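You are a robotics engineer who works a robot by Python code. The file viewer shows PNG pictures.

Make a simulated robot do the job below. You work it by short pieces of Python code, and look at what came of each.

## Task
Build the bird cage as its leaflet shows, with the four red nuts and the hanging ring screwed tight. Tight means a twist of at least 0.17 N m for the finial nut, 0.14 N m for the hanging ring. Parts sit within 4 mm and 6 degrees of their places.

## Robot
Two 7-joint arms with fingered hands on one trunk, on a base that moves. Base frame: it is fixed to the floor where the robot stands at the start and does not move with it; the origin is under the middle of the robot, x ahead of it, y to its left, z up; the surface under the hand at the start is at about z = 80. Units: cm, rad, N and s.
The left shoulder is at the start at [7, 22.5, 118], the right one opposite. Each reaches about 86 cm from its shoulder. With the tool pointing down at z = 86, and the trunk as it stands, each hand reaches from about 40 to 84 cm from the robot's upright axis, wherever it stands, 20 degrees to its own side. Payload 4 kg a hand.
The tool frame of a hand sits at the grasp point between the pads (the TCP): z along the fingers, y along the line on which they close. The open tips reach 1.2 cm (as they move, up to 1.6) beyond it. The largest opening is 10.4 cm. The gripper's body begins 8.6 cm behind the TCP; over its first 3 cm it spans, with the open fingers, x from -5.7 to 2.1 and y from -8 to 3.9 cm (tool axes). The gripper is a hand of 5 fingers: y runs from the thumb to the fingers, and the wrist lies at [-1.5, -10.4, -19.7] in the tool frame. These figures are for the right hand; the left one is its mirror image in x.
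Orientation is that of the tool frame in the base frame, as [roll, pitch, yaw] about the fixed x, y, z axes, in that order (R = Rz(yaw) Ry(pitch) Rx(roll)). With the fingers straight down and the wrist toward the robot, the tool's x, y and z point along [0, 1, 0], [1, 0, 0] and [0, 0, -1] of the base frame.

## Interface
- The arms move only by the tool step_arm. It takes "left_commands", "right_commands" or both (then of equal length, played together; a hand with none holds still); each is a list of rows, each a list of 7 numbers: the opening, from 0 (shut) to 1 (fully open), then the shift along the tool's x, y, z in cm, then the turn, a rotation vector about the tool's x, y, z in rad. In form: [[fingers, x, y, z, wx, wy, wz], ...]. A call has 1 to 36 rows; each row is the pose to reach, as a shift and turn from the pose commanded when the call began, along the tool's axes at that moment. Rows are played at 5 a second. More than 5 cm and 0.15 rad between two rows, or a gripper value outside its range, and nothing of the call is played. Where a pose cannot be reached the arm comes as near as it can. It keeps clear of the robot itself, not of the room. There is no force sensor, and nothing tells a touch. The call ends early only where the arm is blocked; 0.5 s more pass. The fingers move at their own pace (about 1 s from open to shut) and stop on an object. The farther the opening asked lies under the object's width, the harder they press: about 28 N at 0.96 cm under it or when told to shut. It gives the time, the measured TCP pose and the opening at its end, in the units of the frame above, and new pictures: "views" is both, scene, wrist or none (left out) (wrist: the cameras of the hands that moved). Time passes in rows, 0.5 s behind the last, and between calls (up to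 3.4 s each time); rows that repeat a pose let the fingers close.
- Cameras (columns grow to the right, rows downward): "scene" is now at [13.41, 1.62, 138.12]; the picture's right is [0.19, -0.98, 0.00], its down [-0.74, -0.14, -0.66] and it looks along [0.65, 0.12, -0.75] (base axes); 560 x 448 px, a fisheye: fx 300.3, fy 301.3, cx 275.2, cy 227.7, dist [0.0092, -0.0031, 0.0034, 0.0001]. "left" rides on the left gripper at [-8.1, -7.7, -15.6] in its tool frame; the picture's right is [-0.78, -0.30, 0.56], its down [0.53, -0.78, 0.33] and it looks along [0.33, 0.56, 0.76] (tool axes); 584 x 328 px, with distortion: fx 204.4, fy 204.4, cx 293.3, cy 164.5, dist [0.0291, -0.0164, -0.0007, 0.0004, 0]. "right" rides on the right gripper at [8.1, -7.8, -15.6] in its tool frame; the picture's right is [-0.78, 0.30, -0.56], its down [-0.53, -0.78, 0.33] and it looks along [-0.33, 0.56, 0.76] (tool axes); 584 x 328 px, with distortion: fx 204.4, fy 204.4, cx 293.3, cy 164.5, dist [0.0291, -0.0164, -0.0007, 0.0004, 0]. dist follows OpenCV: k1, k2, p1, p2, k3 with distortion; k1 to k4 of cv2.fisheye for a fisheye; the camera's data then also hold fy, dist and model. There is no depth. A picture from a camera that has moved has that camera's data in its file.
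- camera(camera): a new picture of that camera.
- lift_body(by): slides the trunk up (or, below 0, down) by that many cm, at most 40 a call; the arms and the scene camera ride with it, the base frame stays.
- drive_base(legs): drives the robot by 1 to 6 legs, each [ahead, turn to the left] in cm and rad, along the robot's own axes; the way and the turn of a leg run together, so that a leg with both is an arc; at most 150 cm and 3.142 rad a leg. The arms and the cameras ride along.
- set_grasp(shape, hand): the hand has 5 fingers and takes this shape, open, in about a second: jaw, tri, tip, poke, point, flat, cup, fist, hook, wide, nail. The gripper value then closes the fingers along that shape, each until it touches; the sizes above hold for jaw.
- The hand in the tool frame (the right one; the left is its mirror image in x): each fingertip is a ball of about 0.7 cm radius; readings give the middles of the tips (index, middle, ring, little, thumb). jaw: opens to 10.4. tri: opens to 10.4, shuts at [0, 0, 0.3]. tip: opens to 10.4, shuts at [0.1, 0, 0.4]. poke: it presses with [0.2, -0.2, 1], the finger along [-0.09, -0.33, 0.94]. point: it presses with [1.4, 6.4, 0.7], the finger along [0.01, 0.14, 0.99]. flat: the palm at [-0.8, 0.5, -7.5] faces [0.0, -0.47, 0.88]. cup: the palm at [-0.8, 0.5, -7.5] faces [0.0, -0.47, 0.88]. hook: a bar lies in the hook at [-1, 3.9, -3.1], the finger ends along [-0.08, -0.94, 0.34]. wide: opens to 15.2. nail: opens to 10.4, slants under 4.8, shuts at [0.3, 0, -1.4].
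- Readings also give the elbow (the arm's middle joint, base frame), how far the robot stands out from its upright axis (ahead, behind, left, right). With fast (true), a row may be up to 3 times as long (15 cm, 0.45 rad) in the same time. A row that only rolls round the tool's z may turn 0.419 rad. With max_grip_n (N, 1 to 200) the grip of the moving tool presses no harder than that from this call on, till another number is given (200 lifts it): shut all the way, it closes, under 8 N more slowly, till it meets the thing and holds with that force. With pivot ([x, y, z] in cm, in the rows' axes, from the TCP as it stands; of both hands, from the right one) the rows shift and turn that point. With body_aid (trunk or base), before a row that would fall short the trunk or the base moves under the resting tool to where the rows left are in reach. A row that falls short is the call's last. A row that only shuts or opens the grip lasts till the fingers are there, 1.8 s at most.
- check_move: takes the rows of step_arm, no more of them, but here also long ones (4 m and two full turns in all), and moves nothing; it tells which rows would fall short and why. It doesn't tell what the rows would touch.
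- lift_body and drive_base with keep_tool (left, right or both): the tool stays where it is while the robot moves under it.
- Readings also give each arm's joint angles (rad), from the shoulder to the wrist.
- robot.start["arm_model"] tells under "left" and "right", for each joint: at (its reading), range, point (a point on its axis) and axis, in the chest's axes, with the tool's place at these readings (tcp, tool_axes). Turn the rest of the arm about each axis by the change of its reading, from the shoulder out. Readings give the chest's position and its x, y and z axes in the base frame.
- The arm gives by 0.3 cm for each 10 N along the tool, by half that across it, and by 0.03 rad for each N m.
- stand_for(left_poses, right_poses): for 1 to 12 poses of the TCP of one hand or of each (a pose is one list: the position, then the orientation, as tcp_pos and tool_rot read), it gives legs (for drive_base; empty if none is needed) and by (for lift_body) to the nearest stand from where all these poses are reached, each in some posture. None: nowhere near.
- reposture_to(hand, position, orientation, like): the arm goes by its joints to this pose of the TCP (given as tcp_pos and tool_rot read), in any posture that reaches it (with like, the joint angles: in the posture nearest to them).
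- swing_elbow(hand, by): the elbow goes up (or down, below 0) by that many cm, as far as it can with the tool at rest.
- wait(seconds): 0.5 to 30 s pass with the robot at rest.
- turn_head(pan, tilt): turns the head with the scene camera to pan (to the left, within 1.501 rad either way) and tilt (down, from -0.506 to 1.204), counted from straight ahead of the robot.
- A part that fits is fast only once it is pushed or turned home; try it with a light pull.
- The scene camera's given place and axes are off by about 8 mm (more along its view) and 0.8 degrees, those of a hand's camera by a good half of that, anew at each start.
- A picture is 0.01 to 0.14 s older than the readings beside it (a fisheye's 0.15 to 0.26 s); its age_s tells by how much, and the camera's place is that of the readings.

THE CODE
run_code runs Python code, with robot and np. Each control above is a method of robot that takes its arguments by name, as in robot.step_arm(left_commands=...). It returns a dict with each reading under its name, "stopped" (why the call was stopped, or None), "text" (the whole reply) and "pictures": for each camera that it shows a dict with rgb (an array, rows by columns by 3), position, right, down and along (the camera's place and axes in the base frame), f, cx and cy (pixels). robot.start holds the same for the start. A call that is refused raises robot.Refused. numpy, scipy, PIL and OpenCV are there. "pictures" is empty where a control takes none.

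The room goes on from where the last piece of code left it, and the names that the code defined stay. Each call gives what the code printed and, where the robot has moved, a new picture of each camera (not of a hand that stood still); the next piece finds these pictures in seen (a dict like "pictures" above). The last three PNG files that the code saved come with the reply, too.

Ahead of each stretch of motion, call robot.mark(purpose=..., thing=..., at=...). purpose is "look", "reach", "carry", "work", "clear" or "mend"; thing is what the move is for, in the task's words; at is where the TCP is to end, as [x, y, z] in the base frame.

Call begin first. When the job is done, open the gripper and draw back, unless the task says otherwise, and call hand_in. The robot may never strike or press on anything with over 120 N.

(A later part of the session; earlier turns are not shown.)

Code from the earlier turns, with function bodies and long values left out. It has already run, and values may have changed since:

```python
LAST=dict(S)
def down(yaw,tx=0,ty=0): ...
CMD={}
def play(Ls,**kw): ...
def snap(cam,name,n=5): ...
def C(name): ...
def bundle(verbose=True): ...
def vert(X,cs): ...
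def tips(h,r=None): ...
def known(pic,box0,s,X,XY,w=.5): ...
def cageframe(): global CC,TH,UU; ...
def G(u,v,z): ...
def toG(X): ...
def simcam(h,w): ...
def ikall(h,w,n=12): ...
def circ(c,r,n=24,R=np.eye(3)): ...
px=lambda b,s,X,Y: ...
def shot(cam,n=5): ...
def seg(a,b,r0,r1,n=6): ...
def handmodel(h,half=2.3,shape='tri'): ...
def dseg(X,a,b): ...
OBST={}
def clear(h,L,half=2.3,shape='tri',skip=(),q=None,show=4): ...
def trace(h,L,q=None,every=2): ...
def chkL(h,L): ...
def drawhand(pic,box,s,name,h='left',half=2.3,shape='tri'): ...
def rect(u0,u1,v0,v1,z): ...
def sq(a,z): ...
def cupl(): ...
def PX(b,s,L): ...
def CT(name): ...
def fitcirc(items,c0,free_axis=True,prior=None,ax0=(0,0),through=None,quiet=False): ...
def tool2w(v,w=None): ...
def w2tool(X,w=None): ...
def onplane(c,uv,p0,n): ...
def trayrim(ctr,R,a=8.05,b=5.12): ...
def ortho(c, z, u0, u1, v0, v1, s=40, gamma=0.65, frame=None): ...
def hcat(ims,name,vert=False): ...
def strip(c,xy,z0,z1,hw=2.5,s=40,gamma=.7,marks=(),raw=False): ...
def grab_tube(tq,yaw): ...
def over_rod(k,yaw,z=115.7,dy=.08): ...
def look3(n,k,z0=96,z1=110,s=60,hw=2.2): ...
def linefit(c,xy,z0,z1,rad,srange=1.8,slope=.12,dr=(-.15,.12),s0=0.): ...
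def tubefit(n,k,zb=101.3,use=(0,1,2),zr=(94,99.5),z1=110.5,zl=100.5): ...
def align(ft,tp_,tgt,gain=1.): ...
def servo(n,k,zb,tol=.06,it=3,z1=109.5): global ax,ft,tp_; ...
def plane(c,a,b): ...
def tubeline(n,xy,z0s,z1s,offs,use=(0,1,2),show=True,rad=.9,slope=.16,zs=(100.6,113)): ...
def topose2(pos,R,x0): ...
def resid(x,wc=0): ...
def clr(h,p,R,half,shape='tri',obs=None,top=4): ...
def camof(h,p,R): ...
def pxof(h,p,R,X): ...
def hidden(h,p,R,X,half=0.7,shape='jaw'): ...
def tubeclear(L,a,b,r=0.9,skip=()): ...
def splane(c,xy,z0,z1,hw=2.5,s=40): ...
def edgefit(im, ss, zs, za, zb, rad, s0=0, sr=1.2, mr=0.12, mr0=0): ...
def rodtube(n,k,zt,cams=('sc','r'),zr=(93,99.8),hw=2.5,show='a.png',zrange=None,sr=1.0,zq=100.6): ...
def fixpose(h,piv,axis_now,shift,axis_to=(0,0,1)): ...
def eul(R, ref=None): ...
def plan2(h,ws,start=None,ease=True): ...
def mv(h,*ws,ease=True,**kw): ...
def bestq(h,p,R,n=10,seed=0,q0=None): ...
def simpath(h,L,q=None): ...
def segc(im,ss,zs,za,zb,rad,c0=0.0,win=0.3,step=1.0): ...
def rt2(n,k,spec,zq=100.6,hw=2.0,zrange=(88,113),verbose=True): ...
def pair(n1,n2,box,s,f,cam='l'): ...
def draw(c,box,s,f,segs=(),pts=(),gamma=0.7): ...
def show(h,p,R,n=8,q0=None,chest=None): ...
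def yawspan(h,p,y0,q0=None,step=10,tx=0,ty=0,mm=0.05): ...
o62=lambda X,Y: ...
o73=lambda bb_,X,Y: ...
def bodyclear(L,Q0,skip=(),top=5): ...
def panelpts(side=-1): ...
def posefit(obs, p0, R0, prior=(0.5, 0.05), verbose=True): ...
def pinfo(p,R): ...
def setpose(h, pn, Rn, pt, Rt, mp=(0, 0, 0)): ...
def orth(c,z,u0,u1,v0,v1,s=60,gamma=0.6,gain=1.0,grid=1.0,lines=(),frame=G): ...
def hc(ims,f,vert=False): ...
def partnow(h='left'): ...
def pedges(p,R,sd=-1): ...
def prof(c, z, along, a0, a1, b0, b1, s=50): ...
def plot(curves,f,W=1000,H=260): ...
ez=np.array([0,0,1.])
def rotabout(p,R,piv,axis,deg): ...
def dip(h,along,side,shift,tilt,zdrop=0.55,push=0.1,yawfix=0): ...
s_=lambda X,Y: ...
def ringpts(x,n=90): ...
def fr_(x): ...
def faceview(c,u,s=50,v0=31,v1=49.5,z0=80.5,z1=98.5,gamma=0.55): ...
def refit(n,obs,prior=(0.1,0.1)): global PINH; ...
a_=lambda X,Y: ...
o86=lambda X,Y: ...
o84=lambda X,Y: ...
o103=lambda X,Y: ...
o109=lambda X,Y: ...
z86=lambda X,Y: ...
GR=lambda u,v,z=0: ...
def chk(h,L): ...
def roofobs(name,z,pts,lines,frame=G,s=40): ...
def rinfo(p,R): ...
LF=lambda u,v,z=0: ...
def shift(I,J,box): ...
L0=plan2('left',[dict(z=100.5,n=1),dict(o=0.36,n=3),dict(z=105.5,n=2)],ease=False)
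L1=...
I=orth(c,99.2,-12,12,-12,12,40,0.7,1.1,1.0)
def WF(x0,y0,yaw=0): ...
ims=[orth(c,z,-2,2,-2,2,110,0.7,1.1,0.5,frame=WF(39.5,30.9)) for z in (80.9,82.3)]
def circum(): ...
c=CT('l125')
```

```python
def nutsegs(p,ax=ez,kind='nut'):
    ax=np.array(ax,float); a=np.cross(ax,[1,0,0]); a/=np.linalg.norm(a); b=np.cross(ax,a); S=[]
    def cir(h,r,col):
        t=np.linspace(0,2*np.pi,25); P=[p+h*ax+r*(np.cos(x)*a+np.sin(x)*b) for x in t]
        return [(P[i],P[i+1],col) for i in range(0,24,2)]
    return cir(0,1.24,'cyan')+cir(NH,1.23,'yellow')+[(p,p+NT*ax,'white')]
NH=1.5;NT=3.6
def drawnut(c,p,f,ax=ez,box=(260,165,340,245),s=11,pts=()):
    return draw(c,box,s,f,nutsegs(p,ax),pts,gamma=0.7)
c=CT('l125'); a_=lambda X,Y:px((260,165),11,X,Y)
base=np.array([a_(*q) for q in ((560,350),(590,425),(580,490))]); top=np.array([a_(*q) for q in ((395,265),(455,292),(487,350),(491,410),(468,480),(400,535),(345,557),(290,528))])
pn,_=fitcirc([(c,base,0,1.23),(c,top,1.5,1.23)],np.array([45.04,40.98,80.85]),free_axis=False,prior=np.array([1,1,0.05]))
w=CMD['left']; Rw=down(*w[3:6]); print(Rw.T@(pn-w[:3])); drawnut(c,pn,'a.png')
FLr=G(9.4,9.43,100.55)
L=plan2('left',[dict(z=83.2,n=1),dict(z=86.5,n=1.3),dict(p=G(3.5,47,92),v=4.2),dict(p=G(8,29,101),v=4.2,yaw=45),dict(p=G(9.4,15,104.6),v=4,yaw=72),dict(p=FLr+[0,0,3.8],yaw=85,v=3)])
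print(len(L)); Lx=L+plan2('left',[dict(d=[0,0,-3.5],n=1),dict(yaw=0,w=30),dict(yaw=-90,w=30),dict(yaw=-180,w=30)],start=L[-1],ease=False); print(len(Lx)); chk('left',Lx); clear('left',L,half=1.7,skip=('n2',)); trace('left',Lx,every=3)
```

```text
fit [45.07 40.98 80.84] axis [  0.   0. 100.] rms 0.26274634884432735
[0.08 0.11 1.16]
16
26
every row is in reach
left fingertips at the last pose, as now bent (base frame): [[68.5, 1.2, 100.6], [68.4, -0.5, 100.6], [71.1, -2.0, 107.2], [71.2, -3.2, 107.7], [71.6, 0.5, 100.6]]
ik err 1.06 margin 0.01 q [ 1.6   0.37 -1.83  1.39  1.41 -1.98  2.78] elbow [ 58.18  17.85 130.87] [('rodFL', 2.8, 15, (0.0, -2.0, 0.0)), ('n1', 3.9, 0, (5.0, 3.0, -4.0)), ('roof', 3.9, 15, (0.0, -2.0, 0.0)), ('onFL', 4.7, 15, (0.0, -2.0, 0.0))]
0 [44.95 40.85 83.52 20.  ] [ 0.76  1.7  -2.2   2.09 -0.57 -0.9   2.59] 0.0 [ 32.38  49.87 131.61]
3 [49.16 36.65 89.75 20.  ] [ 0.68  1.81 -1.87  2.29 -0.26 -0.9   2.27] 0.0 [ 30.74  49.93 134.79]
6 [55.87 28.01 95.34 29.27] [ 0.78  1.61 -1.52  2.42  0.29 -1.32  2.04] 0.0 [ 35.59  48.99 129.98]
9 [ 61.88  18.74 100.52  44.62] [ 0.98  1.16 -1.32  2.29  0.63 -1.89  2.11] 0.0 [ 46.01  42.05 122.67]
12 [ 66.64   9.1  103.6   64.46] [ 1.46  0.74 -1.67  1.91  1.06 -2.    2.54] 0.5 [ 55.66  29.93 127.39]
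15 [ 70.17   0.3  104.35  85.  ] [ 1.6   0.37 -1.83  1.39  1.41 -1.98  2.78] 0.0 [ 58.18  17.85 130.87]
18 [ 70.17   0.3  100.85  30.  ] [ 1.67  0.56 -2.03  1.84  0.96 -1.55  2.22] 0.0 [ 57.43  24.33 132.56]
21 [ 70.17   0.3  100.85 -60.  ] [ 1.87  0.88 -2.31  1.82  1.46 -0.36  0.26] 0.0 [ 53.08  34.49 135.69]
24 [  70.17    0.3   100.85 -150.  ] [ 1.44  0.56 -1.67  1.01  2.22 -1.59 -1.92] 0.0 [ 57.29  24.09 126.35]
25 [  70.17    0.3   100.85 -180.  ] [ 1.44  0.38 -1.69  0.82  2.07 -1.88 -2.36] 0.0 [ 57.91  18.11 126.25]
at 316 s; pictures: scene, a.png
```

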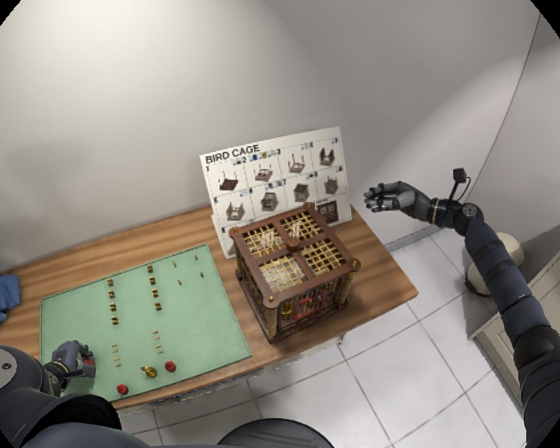

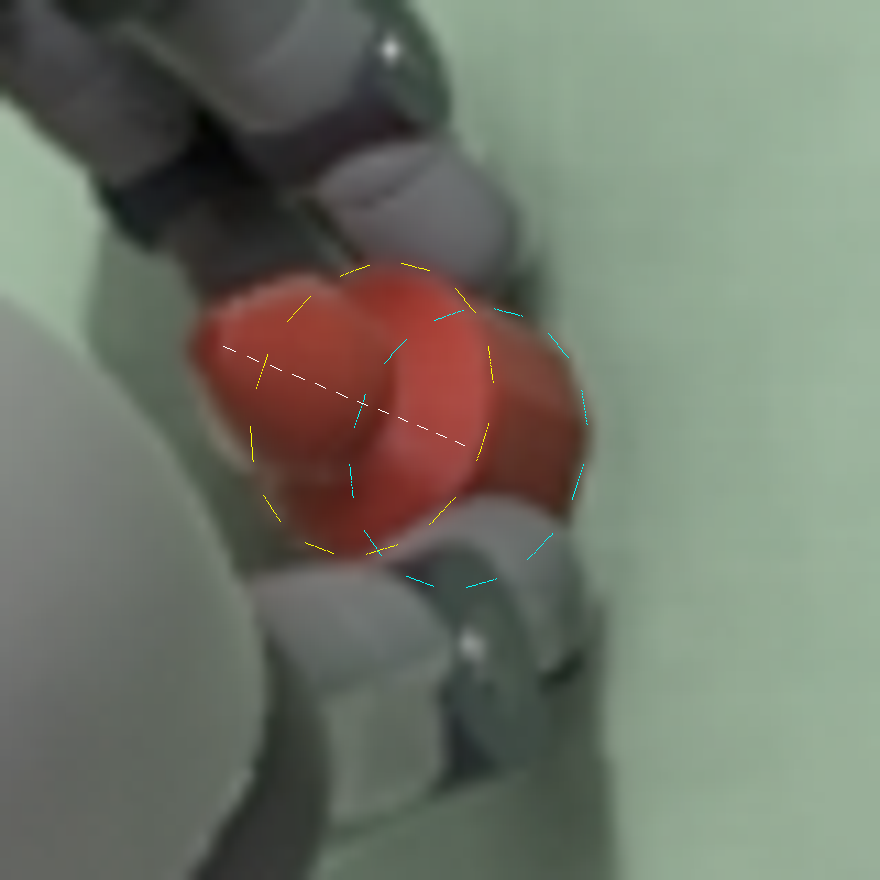

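```python
NINH=Rw.T@(pn-w[:3]); NAX=Rw.T@ez
def tcp_for(foot,yaw,tx=-2.5,ty=0): return np.array(foot)-down(yaw,tx,ty)@NINH
OBST.pop('n2')
pe=tcp_for(FLr+[0,0,2.6],75)
L=plan2('left',[dict(z=83.2,n=1),dict(z=86.5,n=1.3),dict(p=G(3.5,47,92),v=4.2),dict(p=G(8,29,101),v=4.2,yaw=40),dict(p=G(9.4,15,104.6),v=4,yaw=62),dict(p=pe,yaw=75,v=3)])
robot.mark(purpose='carry',thing='red nut',at=[float(x) for x in tcp_for(FLr,75)])
play({'left':L}); print(circum()); snap('left','l126'); snap('scene','sc126'); c=CT('l126')
def nutnow(): w=CMD['left']; R=down(*w[3:6]); return w[:3]+R@NINH,R@NAX
pn,ax=nutnow(); drawnut(c,pn,'a.png',ax,box=(265,165,355,245),pts=[(FLr,'rod')])
I=orth(c,100.55,7.5,11.5,7.5,11.5,150,0.6,1.1,0.5); J=orth(c,99.2,7,12,7,12,120,0.6,1.1,0.5); hc([I,J],'b.png'); print(toG(pn),toG(c['position']))
```

```text
left t 319.5 cmd [ 70.21   0.12 104.31  75.    -2.5   -0.     0.15] | err [0.03 0.09 0.16] rot [ 0.33 -0.09  0.07] open 1.82 q [ 1.58  0.4  -1.8   1.49  1.29 -1.98  2.66] elb [58.15, 18.87, 130.15]
(array([0.12, 0.14]), 1.7, [[-0.89, 1.51, 0.32], [0.9, 1.65, 0.42], [0.04, -1.55, 0.3]])
[  9.4    9.43 103.15] [ 11.28  -2.12 119.7 ]
at 320 s; pictures: scene, left, a.png, b.png
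```

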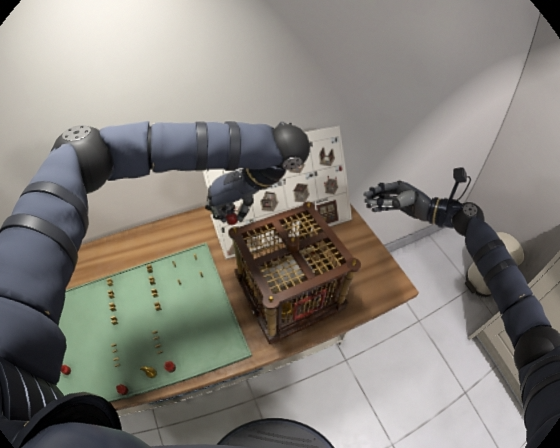

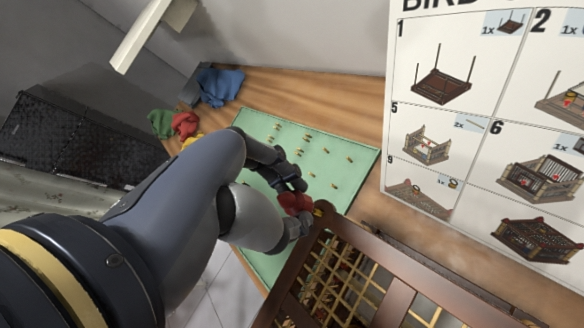

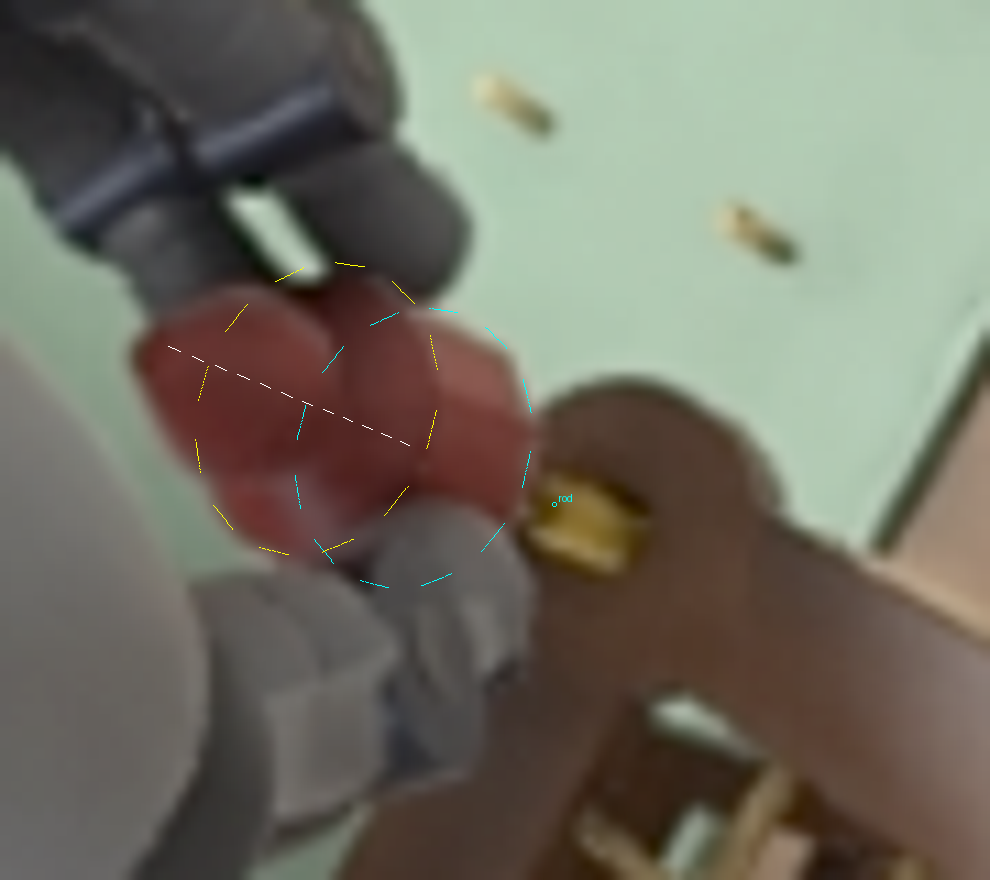

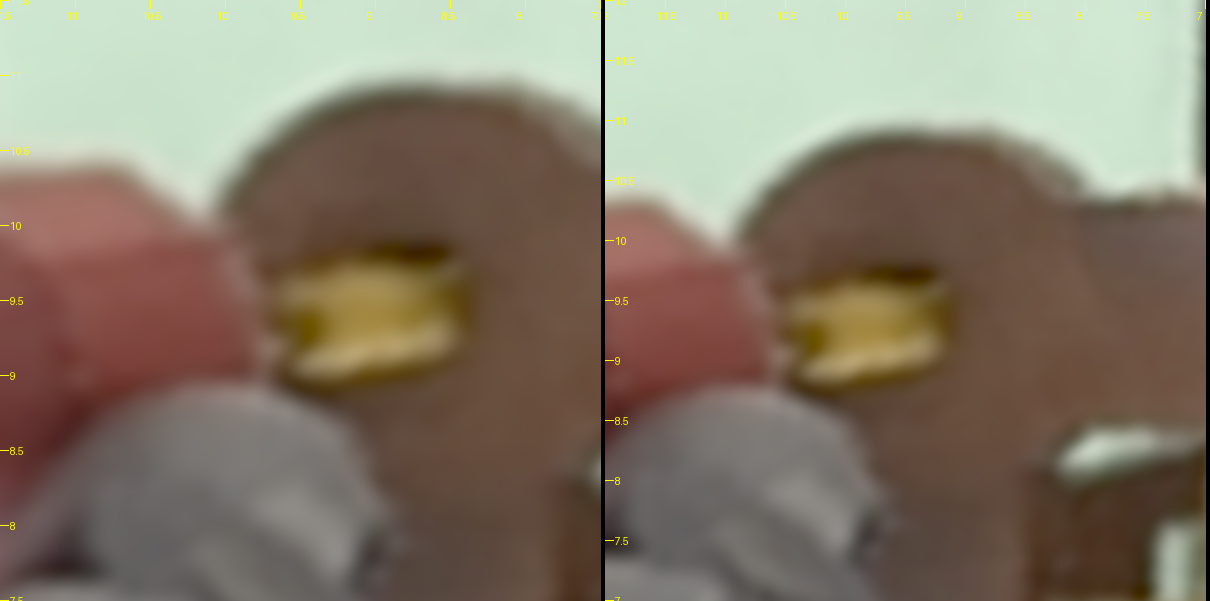

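```python
NINH=np.array([0.13,0.04,1.16]); FLr=G(9.33,9.47,100.55)
mv('left',dict(p=tcp_for(FLr+[0,0,0.35],75),n=3)); snap('left','l127'); snap('scene','sc127'); c=CT('l127')
pn,ax=nutnow(); drawnut(c,pn,'a.png',ax,box=(265,165,355,245),pts=[(FLr,'rod')])
hc([orth(CT(n),99.2,4,12,4,12,65,0.6,1.2,0.5) for n in ('l126','l127')],'b.png')
hc([draw(C(n),(215,200,255,250),12,'t.png',gamma=0.6) for n in ('sc126','sc127')],'c.png')
```

```text
left t 320.6 cmd [ 70.19   0.19 102.06  75.    -2.5   -0.     0.15] | err [0.05 0.12 0.16] rot [-0.02 -0.05 -0.05] open 1.81 q [ 1.61  0.39 -1.9   1.48  1.34 -1.88  2.69] elb [58.37, 18.73, 130.81]
at 321 s; pictures: scene, left, b.png, t.png, c.png
```

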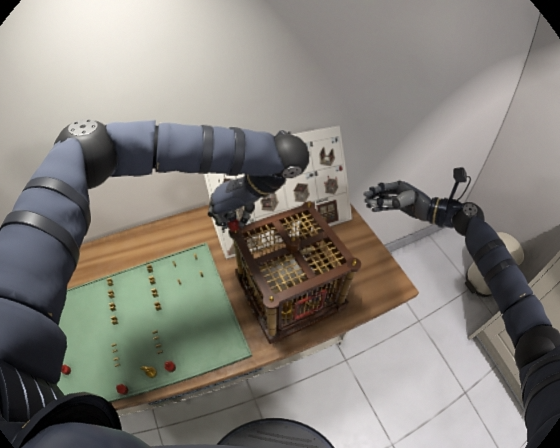

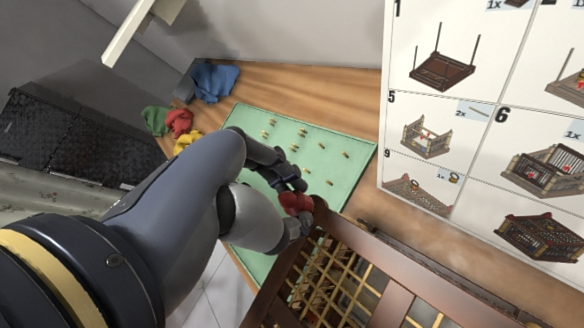

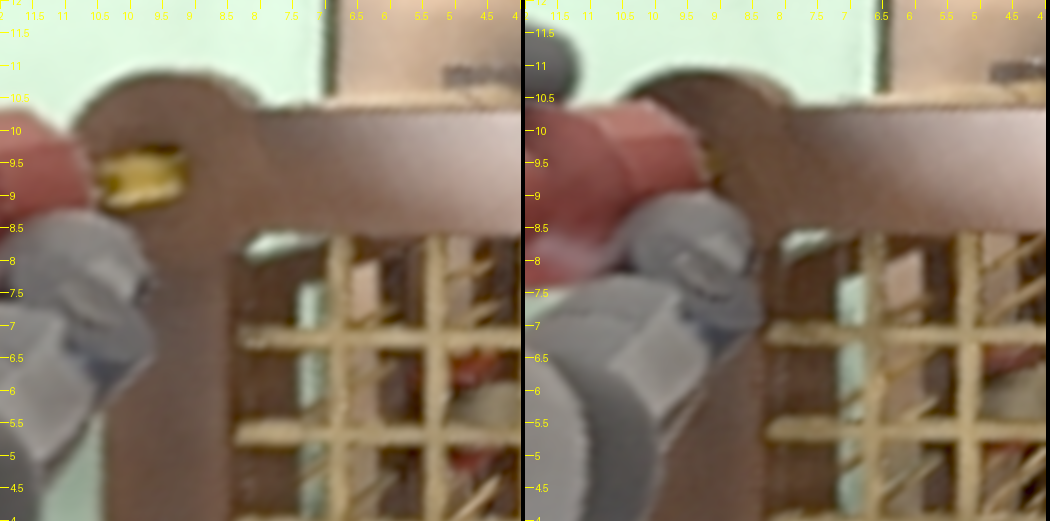

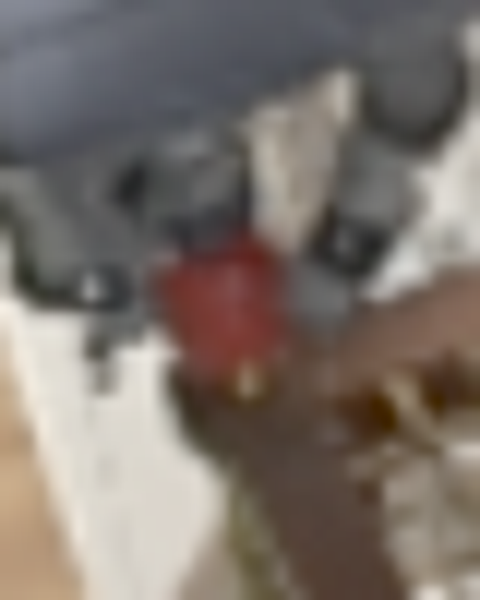

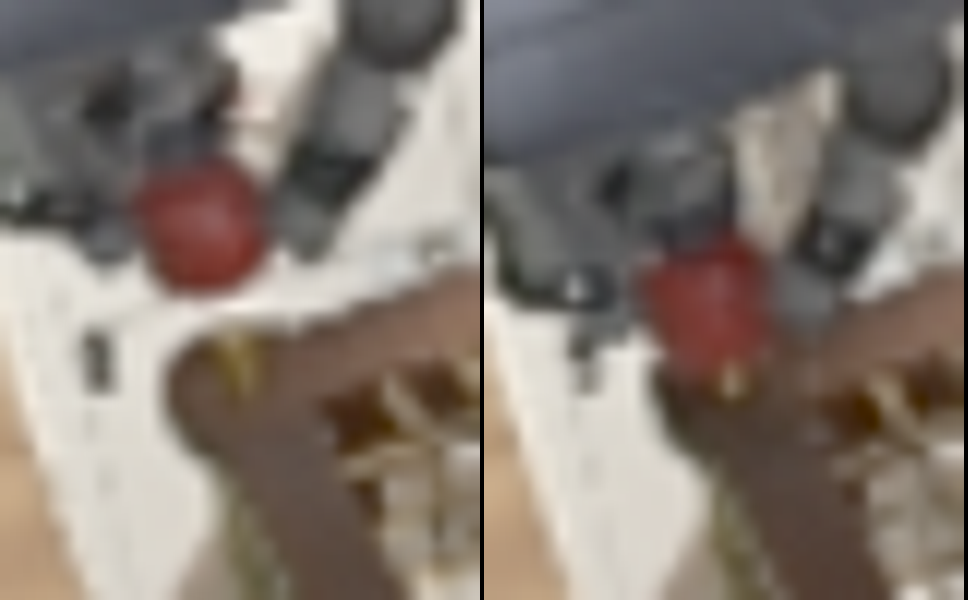

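```python
FLr=G(9.38,9.33,100.55)
mv('left',dict(p=tcp_for(FLr+[0,0,0.25],75),n=2),dict(p=tcp_for(FLr+[0,0,-0.35],75),n=3),ease=False); print(circum()); snap('left','l128'); snap('scene','sc128'); c=CT('l128')
hc([orth(CT(n),99.2,4,12,4,12,65,0.6,1.2,0.5) for n in ('l127','l128')],'b.png')
hc([draw(C(n),(215,200,255,250),12,'t.png',gamma=0.6) for n in ('sc127','sc128')],'c.png')
pn,ax=nutnow(); drawnut(c,pn,'a.png',ax,box=(265,165,355,245),pts=[(FLr,'rod')])
```

```text
left t 322.1 cmd [ 70.28   0.08 101.36  75.    -2.5   -0.     0.15] | err [-0.02  0.14  0.22] rot [-0.02 -0.05 -0.05] open 1.89 q [ 1.65  0.36 -1.98  1.47  1.39 -1.83  2.7 ] elb [58.09, 17.65, 131.89]
(array([0.12, 0.08]), 1.75, [[-0.89, 1.51, 0.39], [0.9, 1.65, 0.42], [0.04, -1.67, 0.2]])
at 322 s; pictures: scene, left, t.png, c.png, a.png
```

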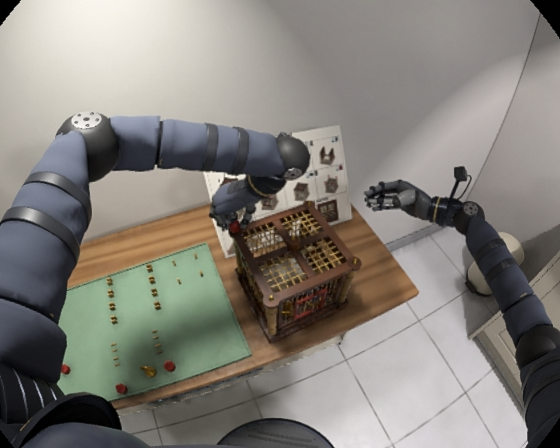

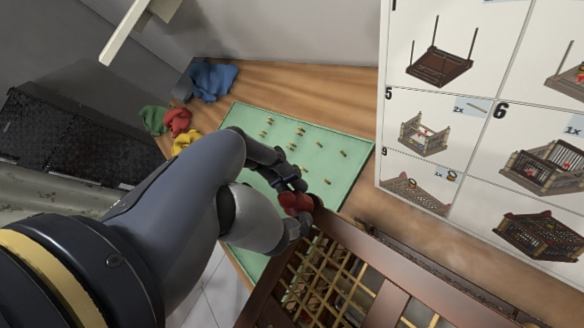

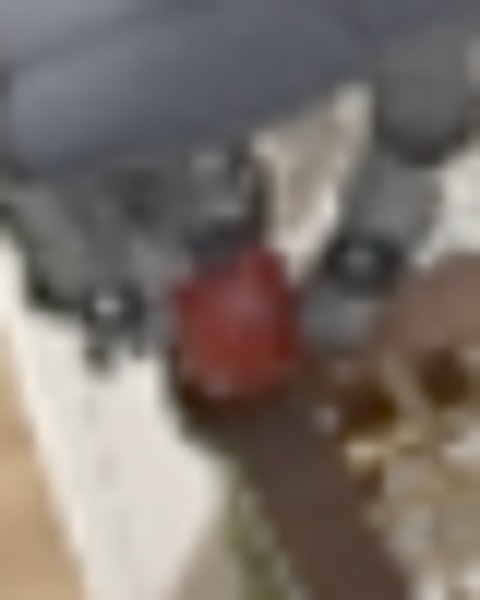

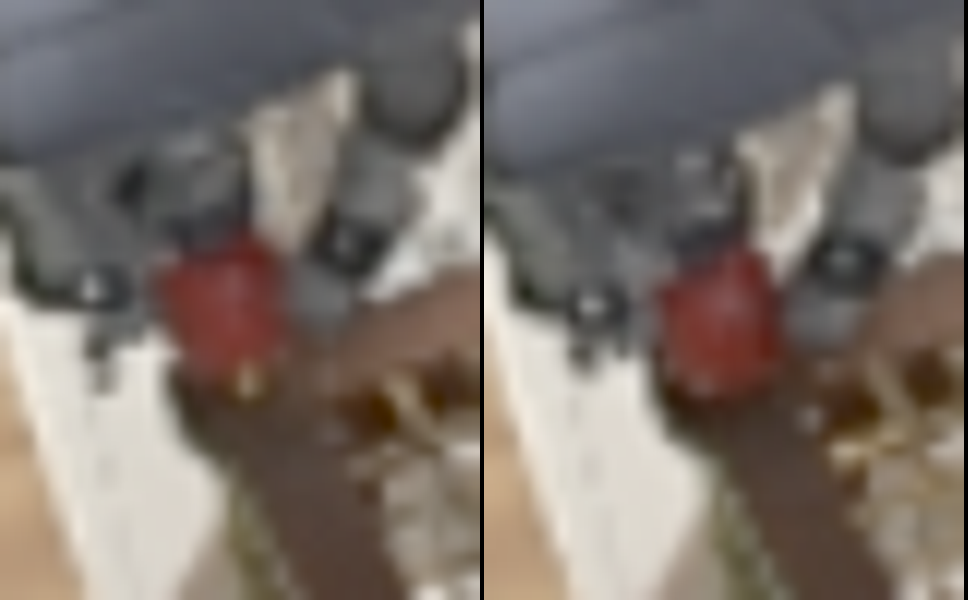

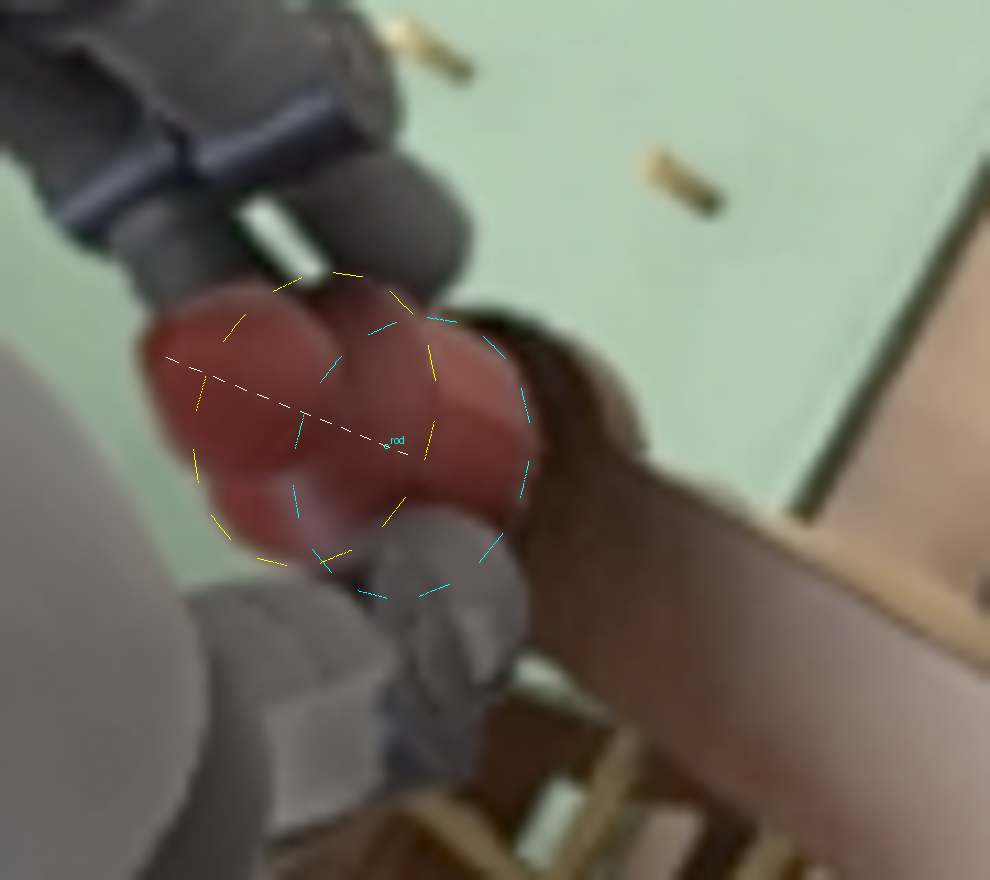

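```python
NINH=np.array([0.12,0.09,1.16])
def turnrows(axis_xy,z0,z1,y0,y1,o,step=8.0,tx=-2.5,ease=True):
    n=int(np.ceil(abs(y1-y0)/step)); L=[]
    s=np.arange(1,n+1)/n
    for t in s:
        y=y0+(y1-y0)*t; p=tcp_for([axis_xy[0],axis_xy[1],0],y,tx); p[2]=z0+(z1-z0)*t
        L.append(np.r_[p,y,tx,0,o])
    return L
AX=(CMD['left'][:3]+down(*CMD['left'][3:6])@NINH)[:2]; print(toG(np.r_[AX,0]))
robot.mark(purpose='work',thing='red nut',at=[float(AX[0]),float(AX[1]),101.1])
z=CMD['left'][2]; L=turnrows(AX,z-0.1,z-0.25,75,-45,0.155)
play({'left':L}); print(circum()); snap('left','l129'); snap('scene','sc129'); c=CT('l129')
pn,ax=nutnow(); drawnut(c,pn,'a.png',ax,box=(265,165,355,245),pts=[(FLr,'rod')])
orth(c,99.2,2,14,2,14,65,0.6,1.2,0.5).save('b.png')
hc([draw(C(n),(215,200,255,250),12,'/tmp/t.png',gamma=0.6) for n in ('sc128','sc129')],'c.png')
```

```text
[9.42 9.37 0.  ]
left t 325.6 cmd [ 70.02   0.26 101.11 -45.    -2.5    0.     0.15] | err [-0.21  0.15  0.17] rot [-0.16 -0.32 -0.08] open 1.72 q [ 1.79  0.92 -2.18  1.92  0.96 -0.56  0.9 ] elb [52.52, 35.43, 133.79]
(array([-0.05,  0.03]), 1.75, [[-0.89, 1.56, 0.38], [0.73, 1.59, 0.34], [-0.17, -1.72, 0.29]])
at 326 s; pictures: scene, left, b.png, t.png, c.png
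```

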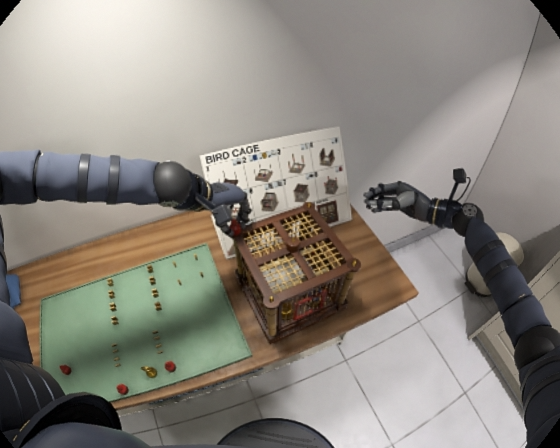

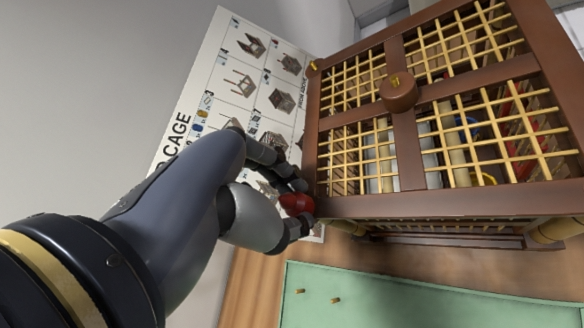

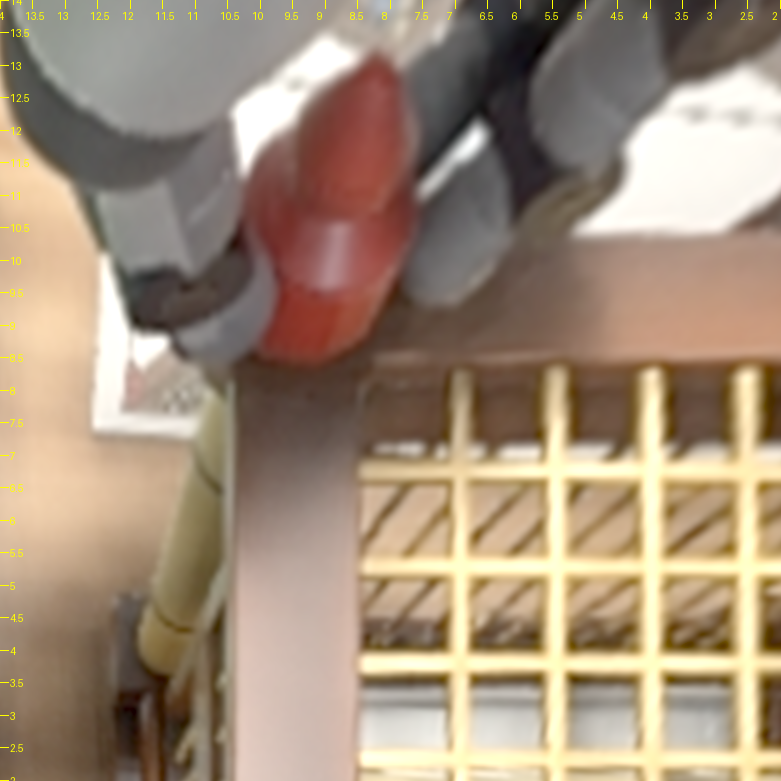

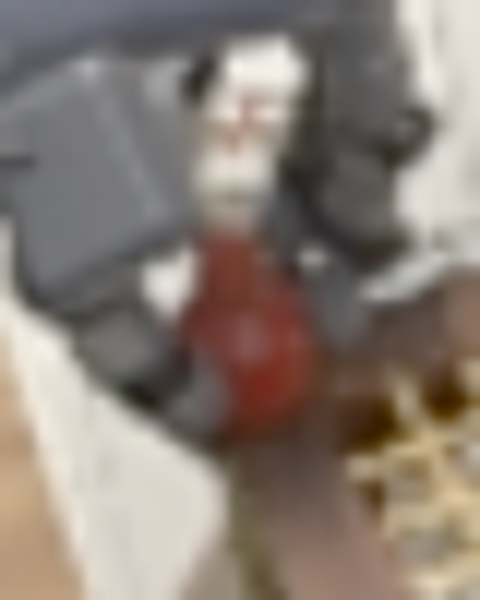

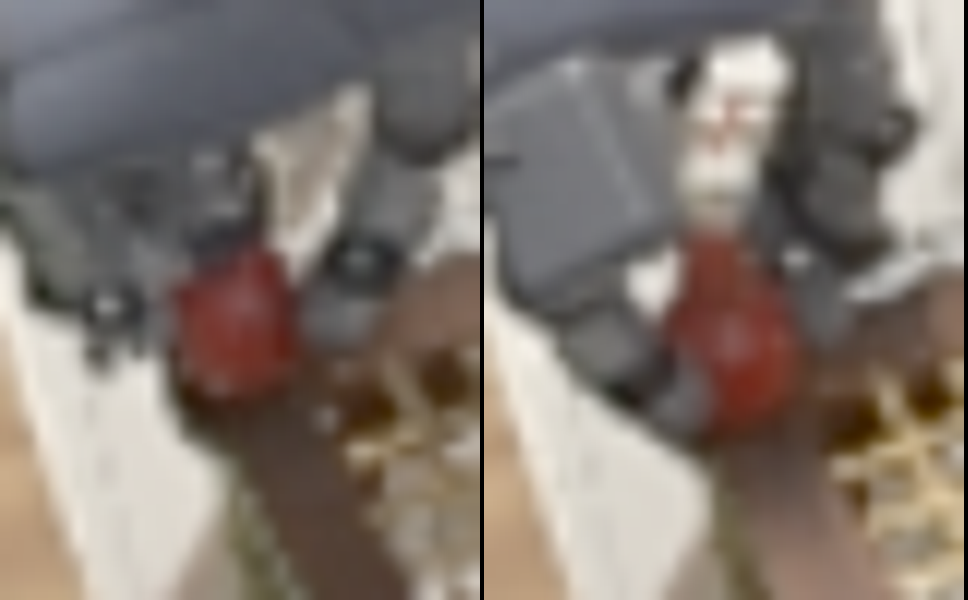

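```python
drawnut(c,pn,'a.png',ax,box=(265,165,345,245),pts=[(FLr,'rod')]); print(toG(pn))
orth(c,99.2,-12,12,-12,12,40,0.7,1.1,1).save('b.png')
```

```text
[ 9.42  9.37 99.95]
at 326 s; pictures: a.png, b.png
```

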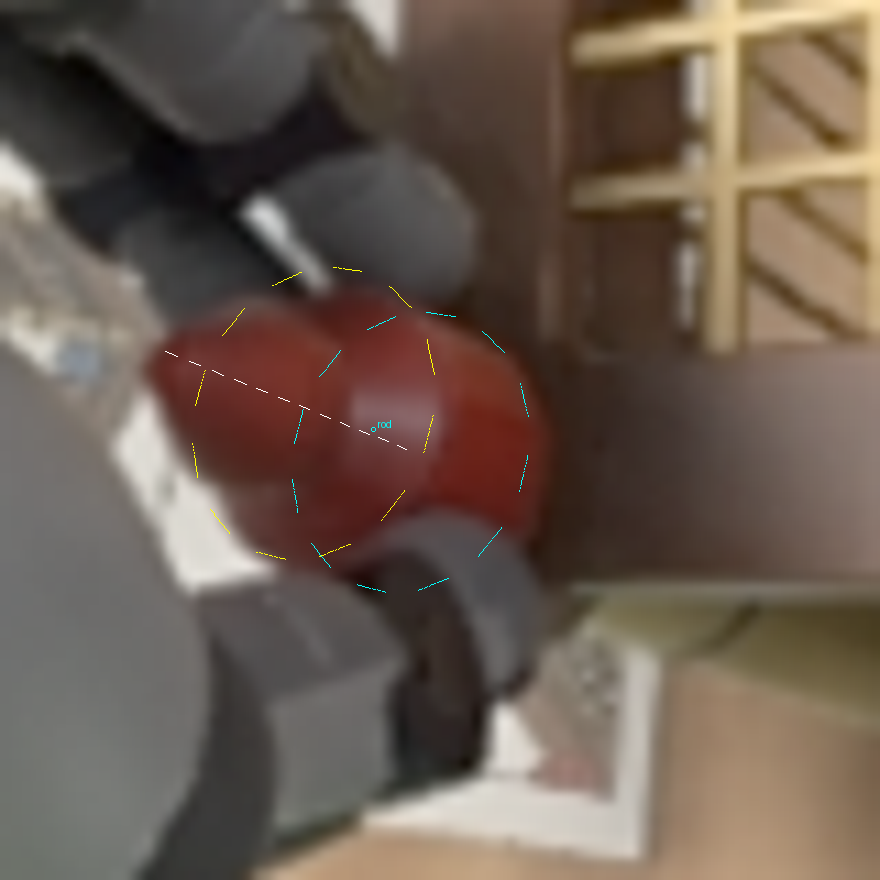

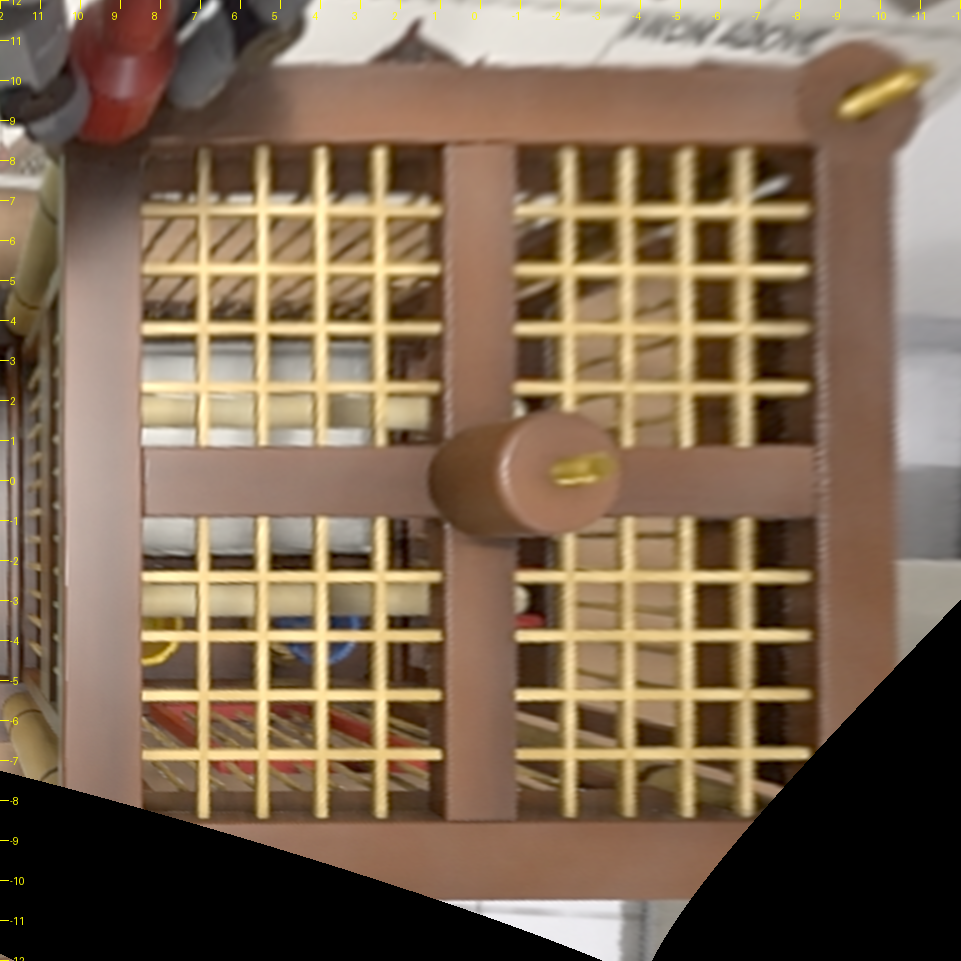

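```python
AX=G(9.46,9.42)[:2]; z=CMD['left'][2]; L=turnrows(AX,z-0.08,z-0.42,-45,-109,0.155)
play({'left':L}); print(circum()); snap('left','l130'); snap('scene','sc130'); c=CT('l130')
pn,ax=nutnow(); drawnut(c,pn,'a.png',ax,box=(265,165,345,245)); print(toG(pn))
orth(c,99.2,-12,14,-12,14,38,0.7,1.1,1).save('b.png')
hc([orth(C(n),99.2,6,16,5,13,40,0.6,1.1,1) for n in ('sc128','sc129','sc130')],'c.png')
```

```text
Traceback (most recent call last):
  File "code240", line 1, in <module>
    AX=G(9.46,9.42)[:2]; z=CMD['left'][2]; L=turnrows(AX,z-0.08,z-0.42,-45,-109,0.155)
       ~^^^^^^^^^^^
TypeError: G() missing 1 required positional argument: 'z'
at 326 s; pictures: none, as the robot has not moved
```

```python
AX=G(9.46,9.42,0)[:2]; z=CMD['left'][2]; L=turnrows(AX,z-0.08,z-0.42,-45,-109,0.155)
play({'left':L}); print(circum()); snap('left','l130'); snap('scene','sc130'); c=CT('l130')
pn,ax=nutnow(); drawnut(c,pn,'a.png',ax,box=(265,165,345,245)); print(toG(pn))
orth(c,99.2,-12,14,-12,14,38,0.7,1.1,1).save('b.png')
hc([orth(C(n),99.2,6,16,5,13,40,0.6,1.1,1) for n in ('sc128','sc129','sc130')],'c.png')
```

```text
left t 327.7 cmd [  70.16    0.48  100.69 -109.     -2.5     0.      0.15] | err [0.05 0.08 0.34] rot [-0.49 -0.56  0.15] open 1.84 q [ 1.51  0.84 -1.79  1.41  2.27 -1.01 -1.31] elb [54.62, 32.49, 128.28]
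(array([0.12, 0.2 ]), 1.76, [[-0.85, 1.67, 0.37], [1.0, 1.73, 0.42], [-0.1, -1.55, 0.37]])
[ 9.46  9.42 99.53]
at 328 s; pictures: scene, left, a.png, b.png, c.png
```

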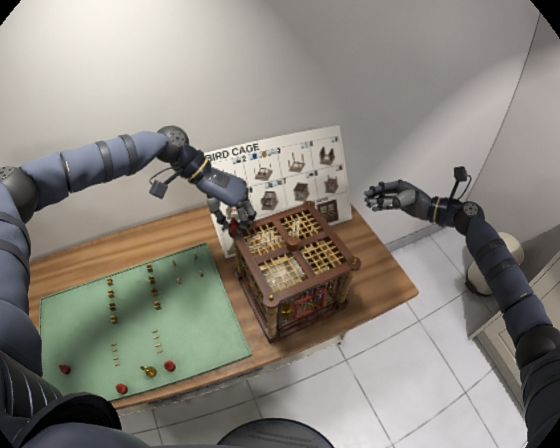

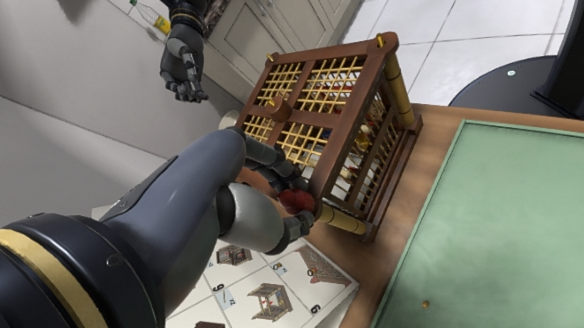

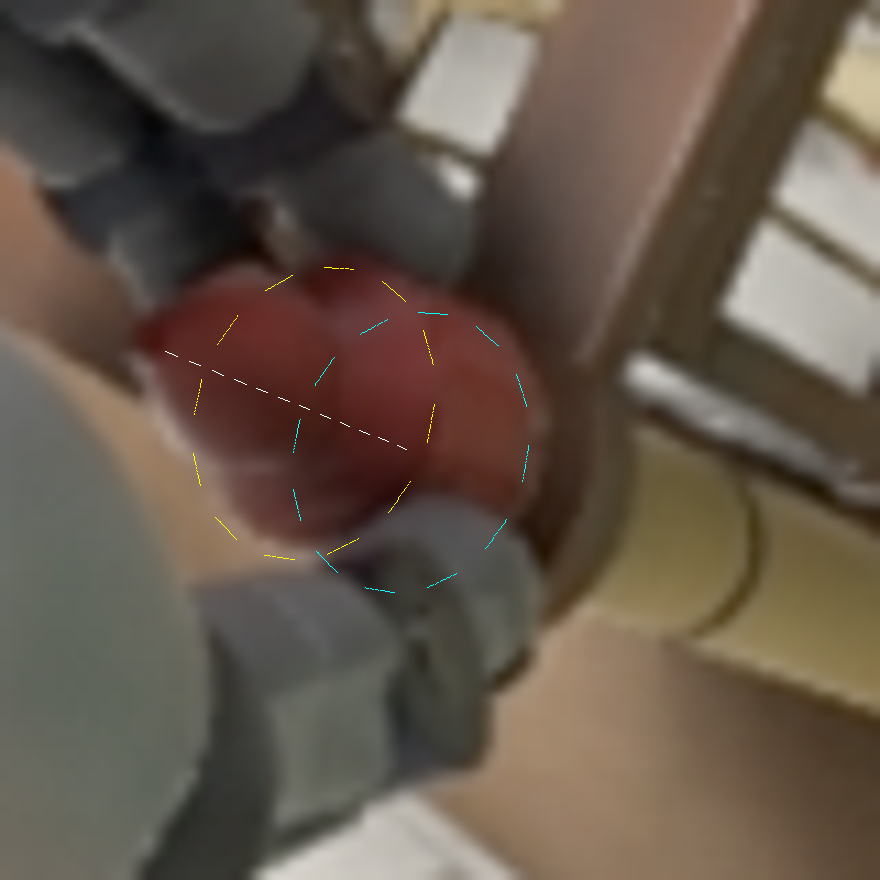

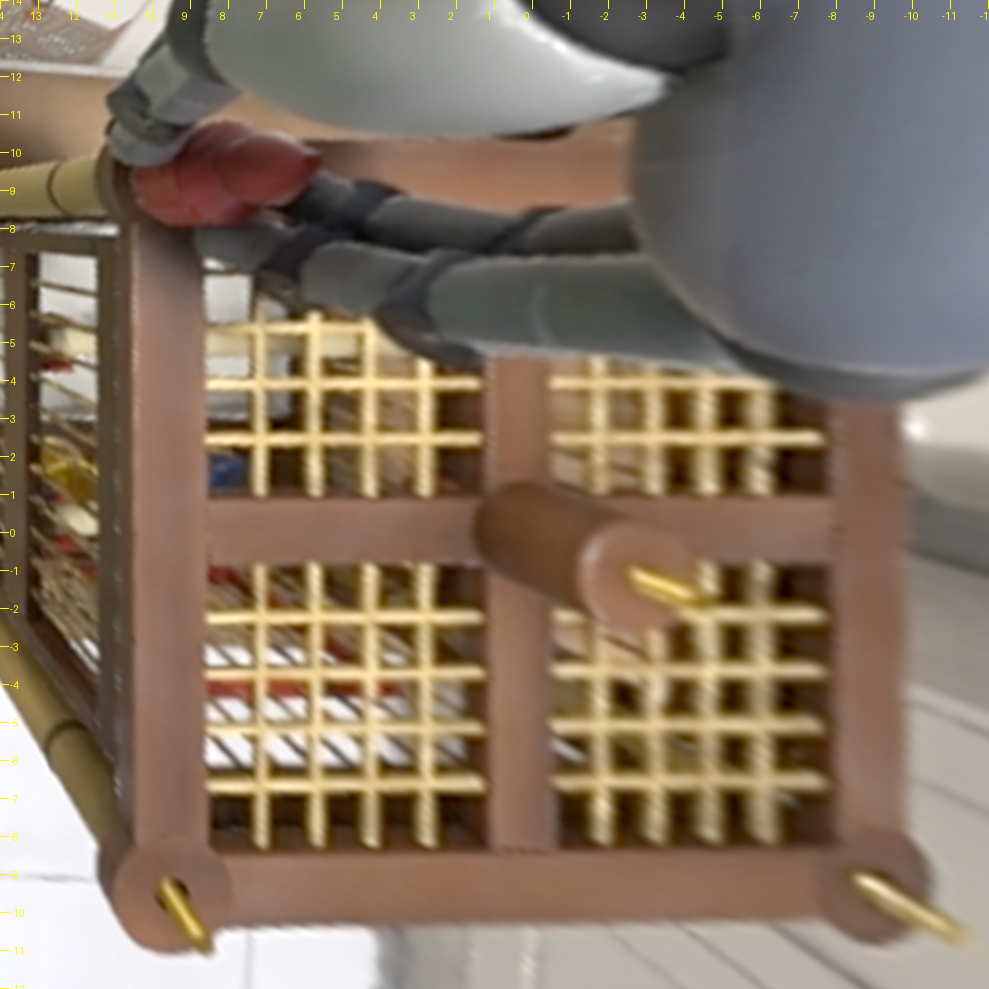

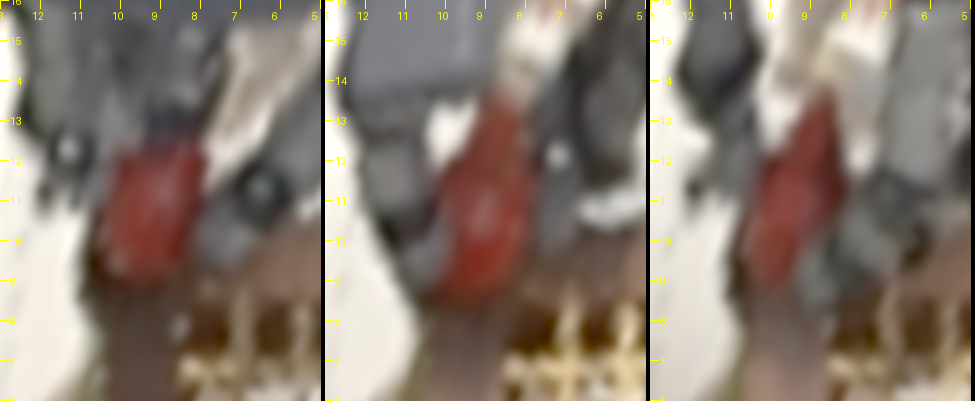

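```python
z=CMD['left'][2]; L=turnrows(AX,z+0.03,z,-109,-175,0.155)
play({'left':L}); print(circum()); snap('left','l131')
mv('left',dict(o=0.33,n=2),ease=False); snap('left','l132'); snap('scene','sc132'); snap('right','r132')
pn,ax=nutnow(); print(toG(pn))
hc([drawnut(CT(n),pn,'/tmp/t.png',ax,box=(270,170,335,235),s=8) for n in ('l131','l132')],'a.png')
c=CT('l132'); orth(c,99.2,-12,14,-12,14,38,0.7,1.1,1).save('b.png')
hc([orth(C(n),99.2,6,16,5,13,40,0.6,1.1,1) for n in ('sc129','sc130','sc132')],'c.png')
```

```text
left t 330.0 cmd [  70.36    0.44  100.69 -175.     -2.5     0.      0.15] | err [-0.02  0.09  0.28] rot [-0.28 -0.08 -0.08] open 1.78 q [ 1.49  0.41 -1.77  0.84  2.18 -1.82 -2.32] elb [57.82, 18.83, 126.97]
(array([0.12, 0.26]), 1.71, [[-0.85, 1.67, 0.37], [1.0, 1.73, 0.42], [-0.02, -1.44, 0.26]])
left t 331.4 cmd [  70.36    0.44  100.69 -175.     -2.5     0.      0.33] | err [-0.07  0.15  0.17] rot [ 0.05  0.12 -0.08] open 3.47 q [ 1.48  0.4  -1.78  0.84  2.18 -1.82 -2.31] elb [58.18, 18.8, 127.03]
[ 9.46  9.42 99.53]
at 331 s; pictures: scene, left, a.png, b.png, c.png
```

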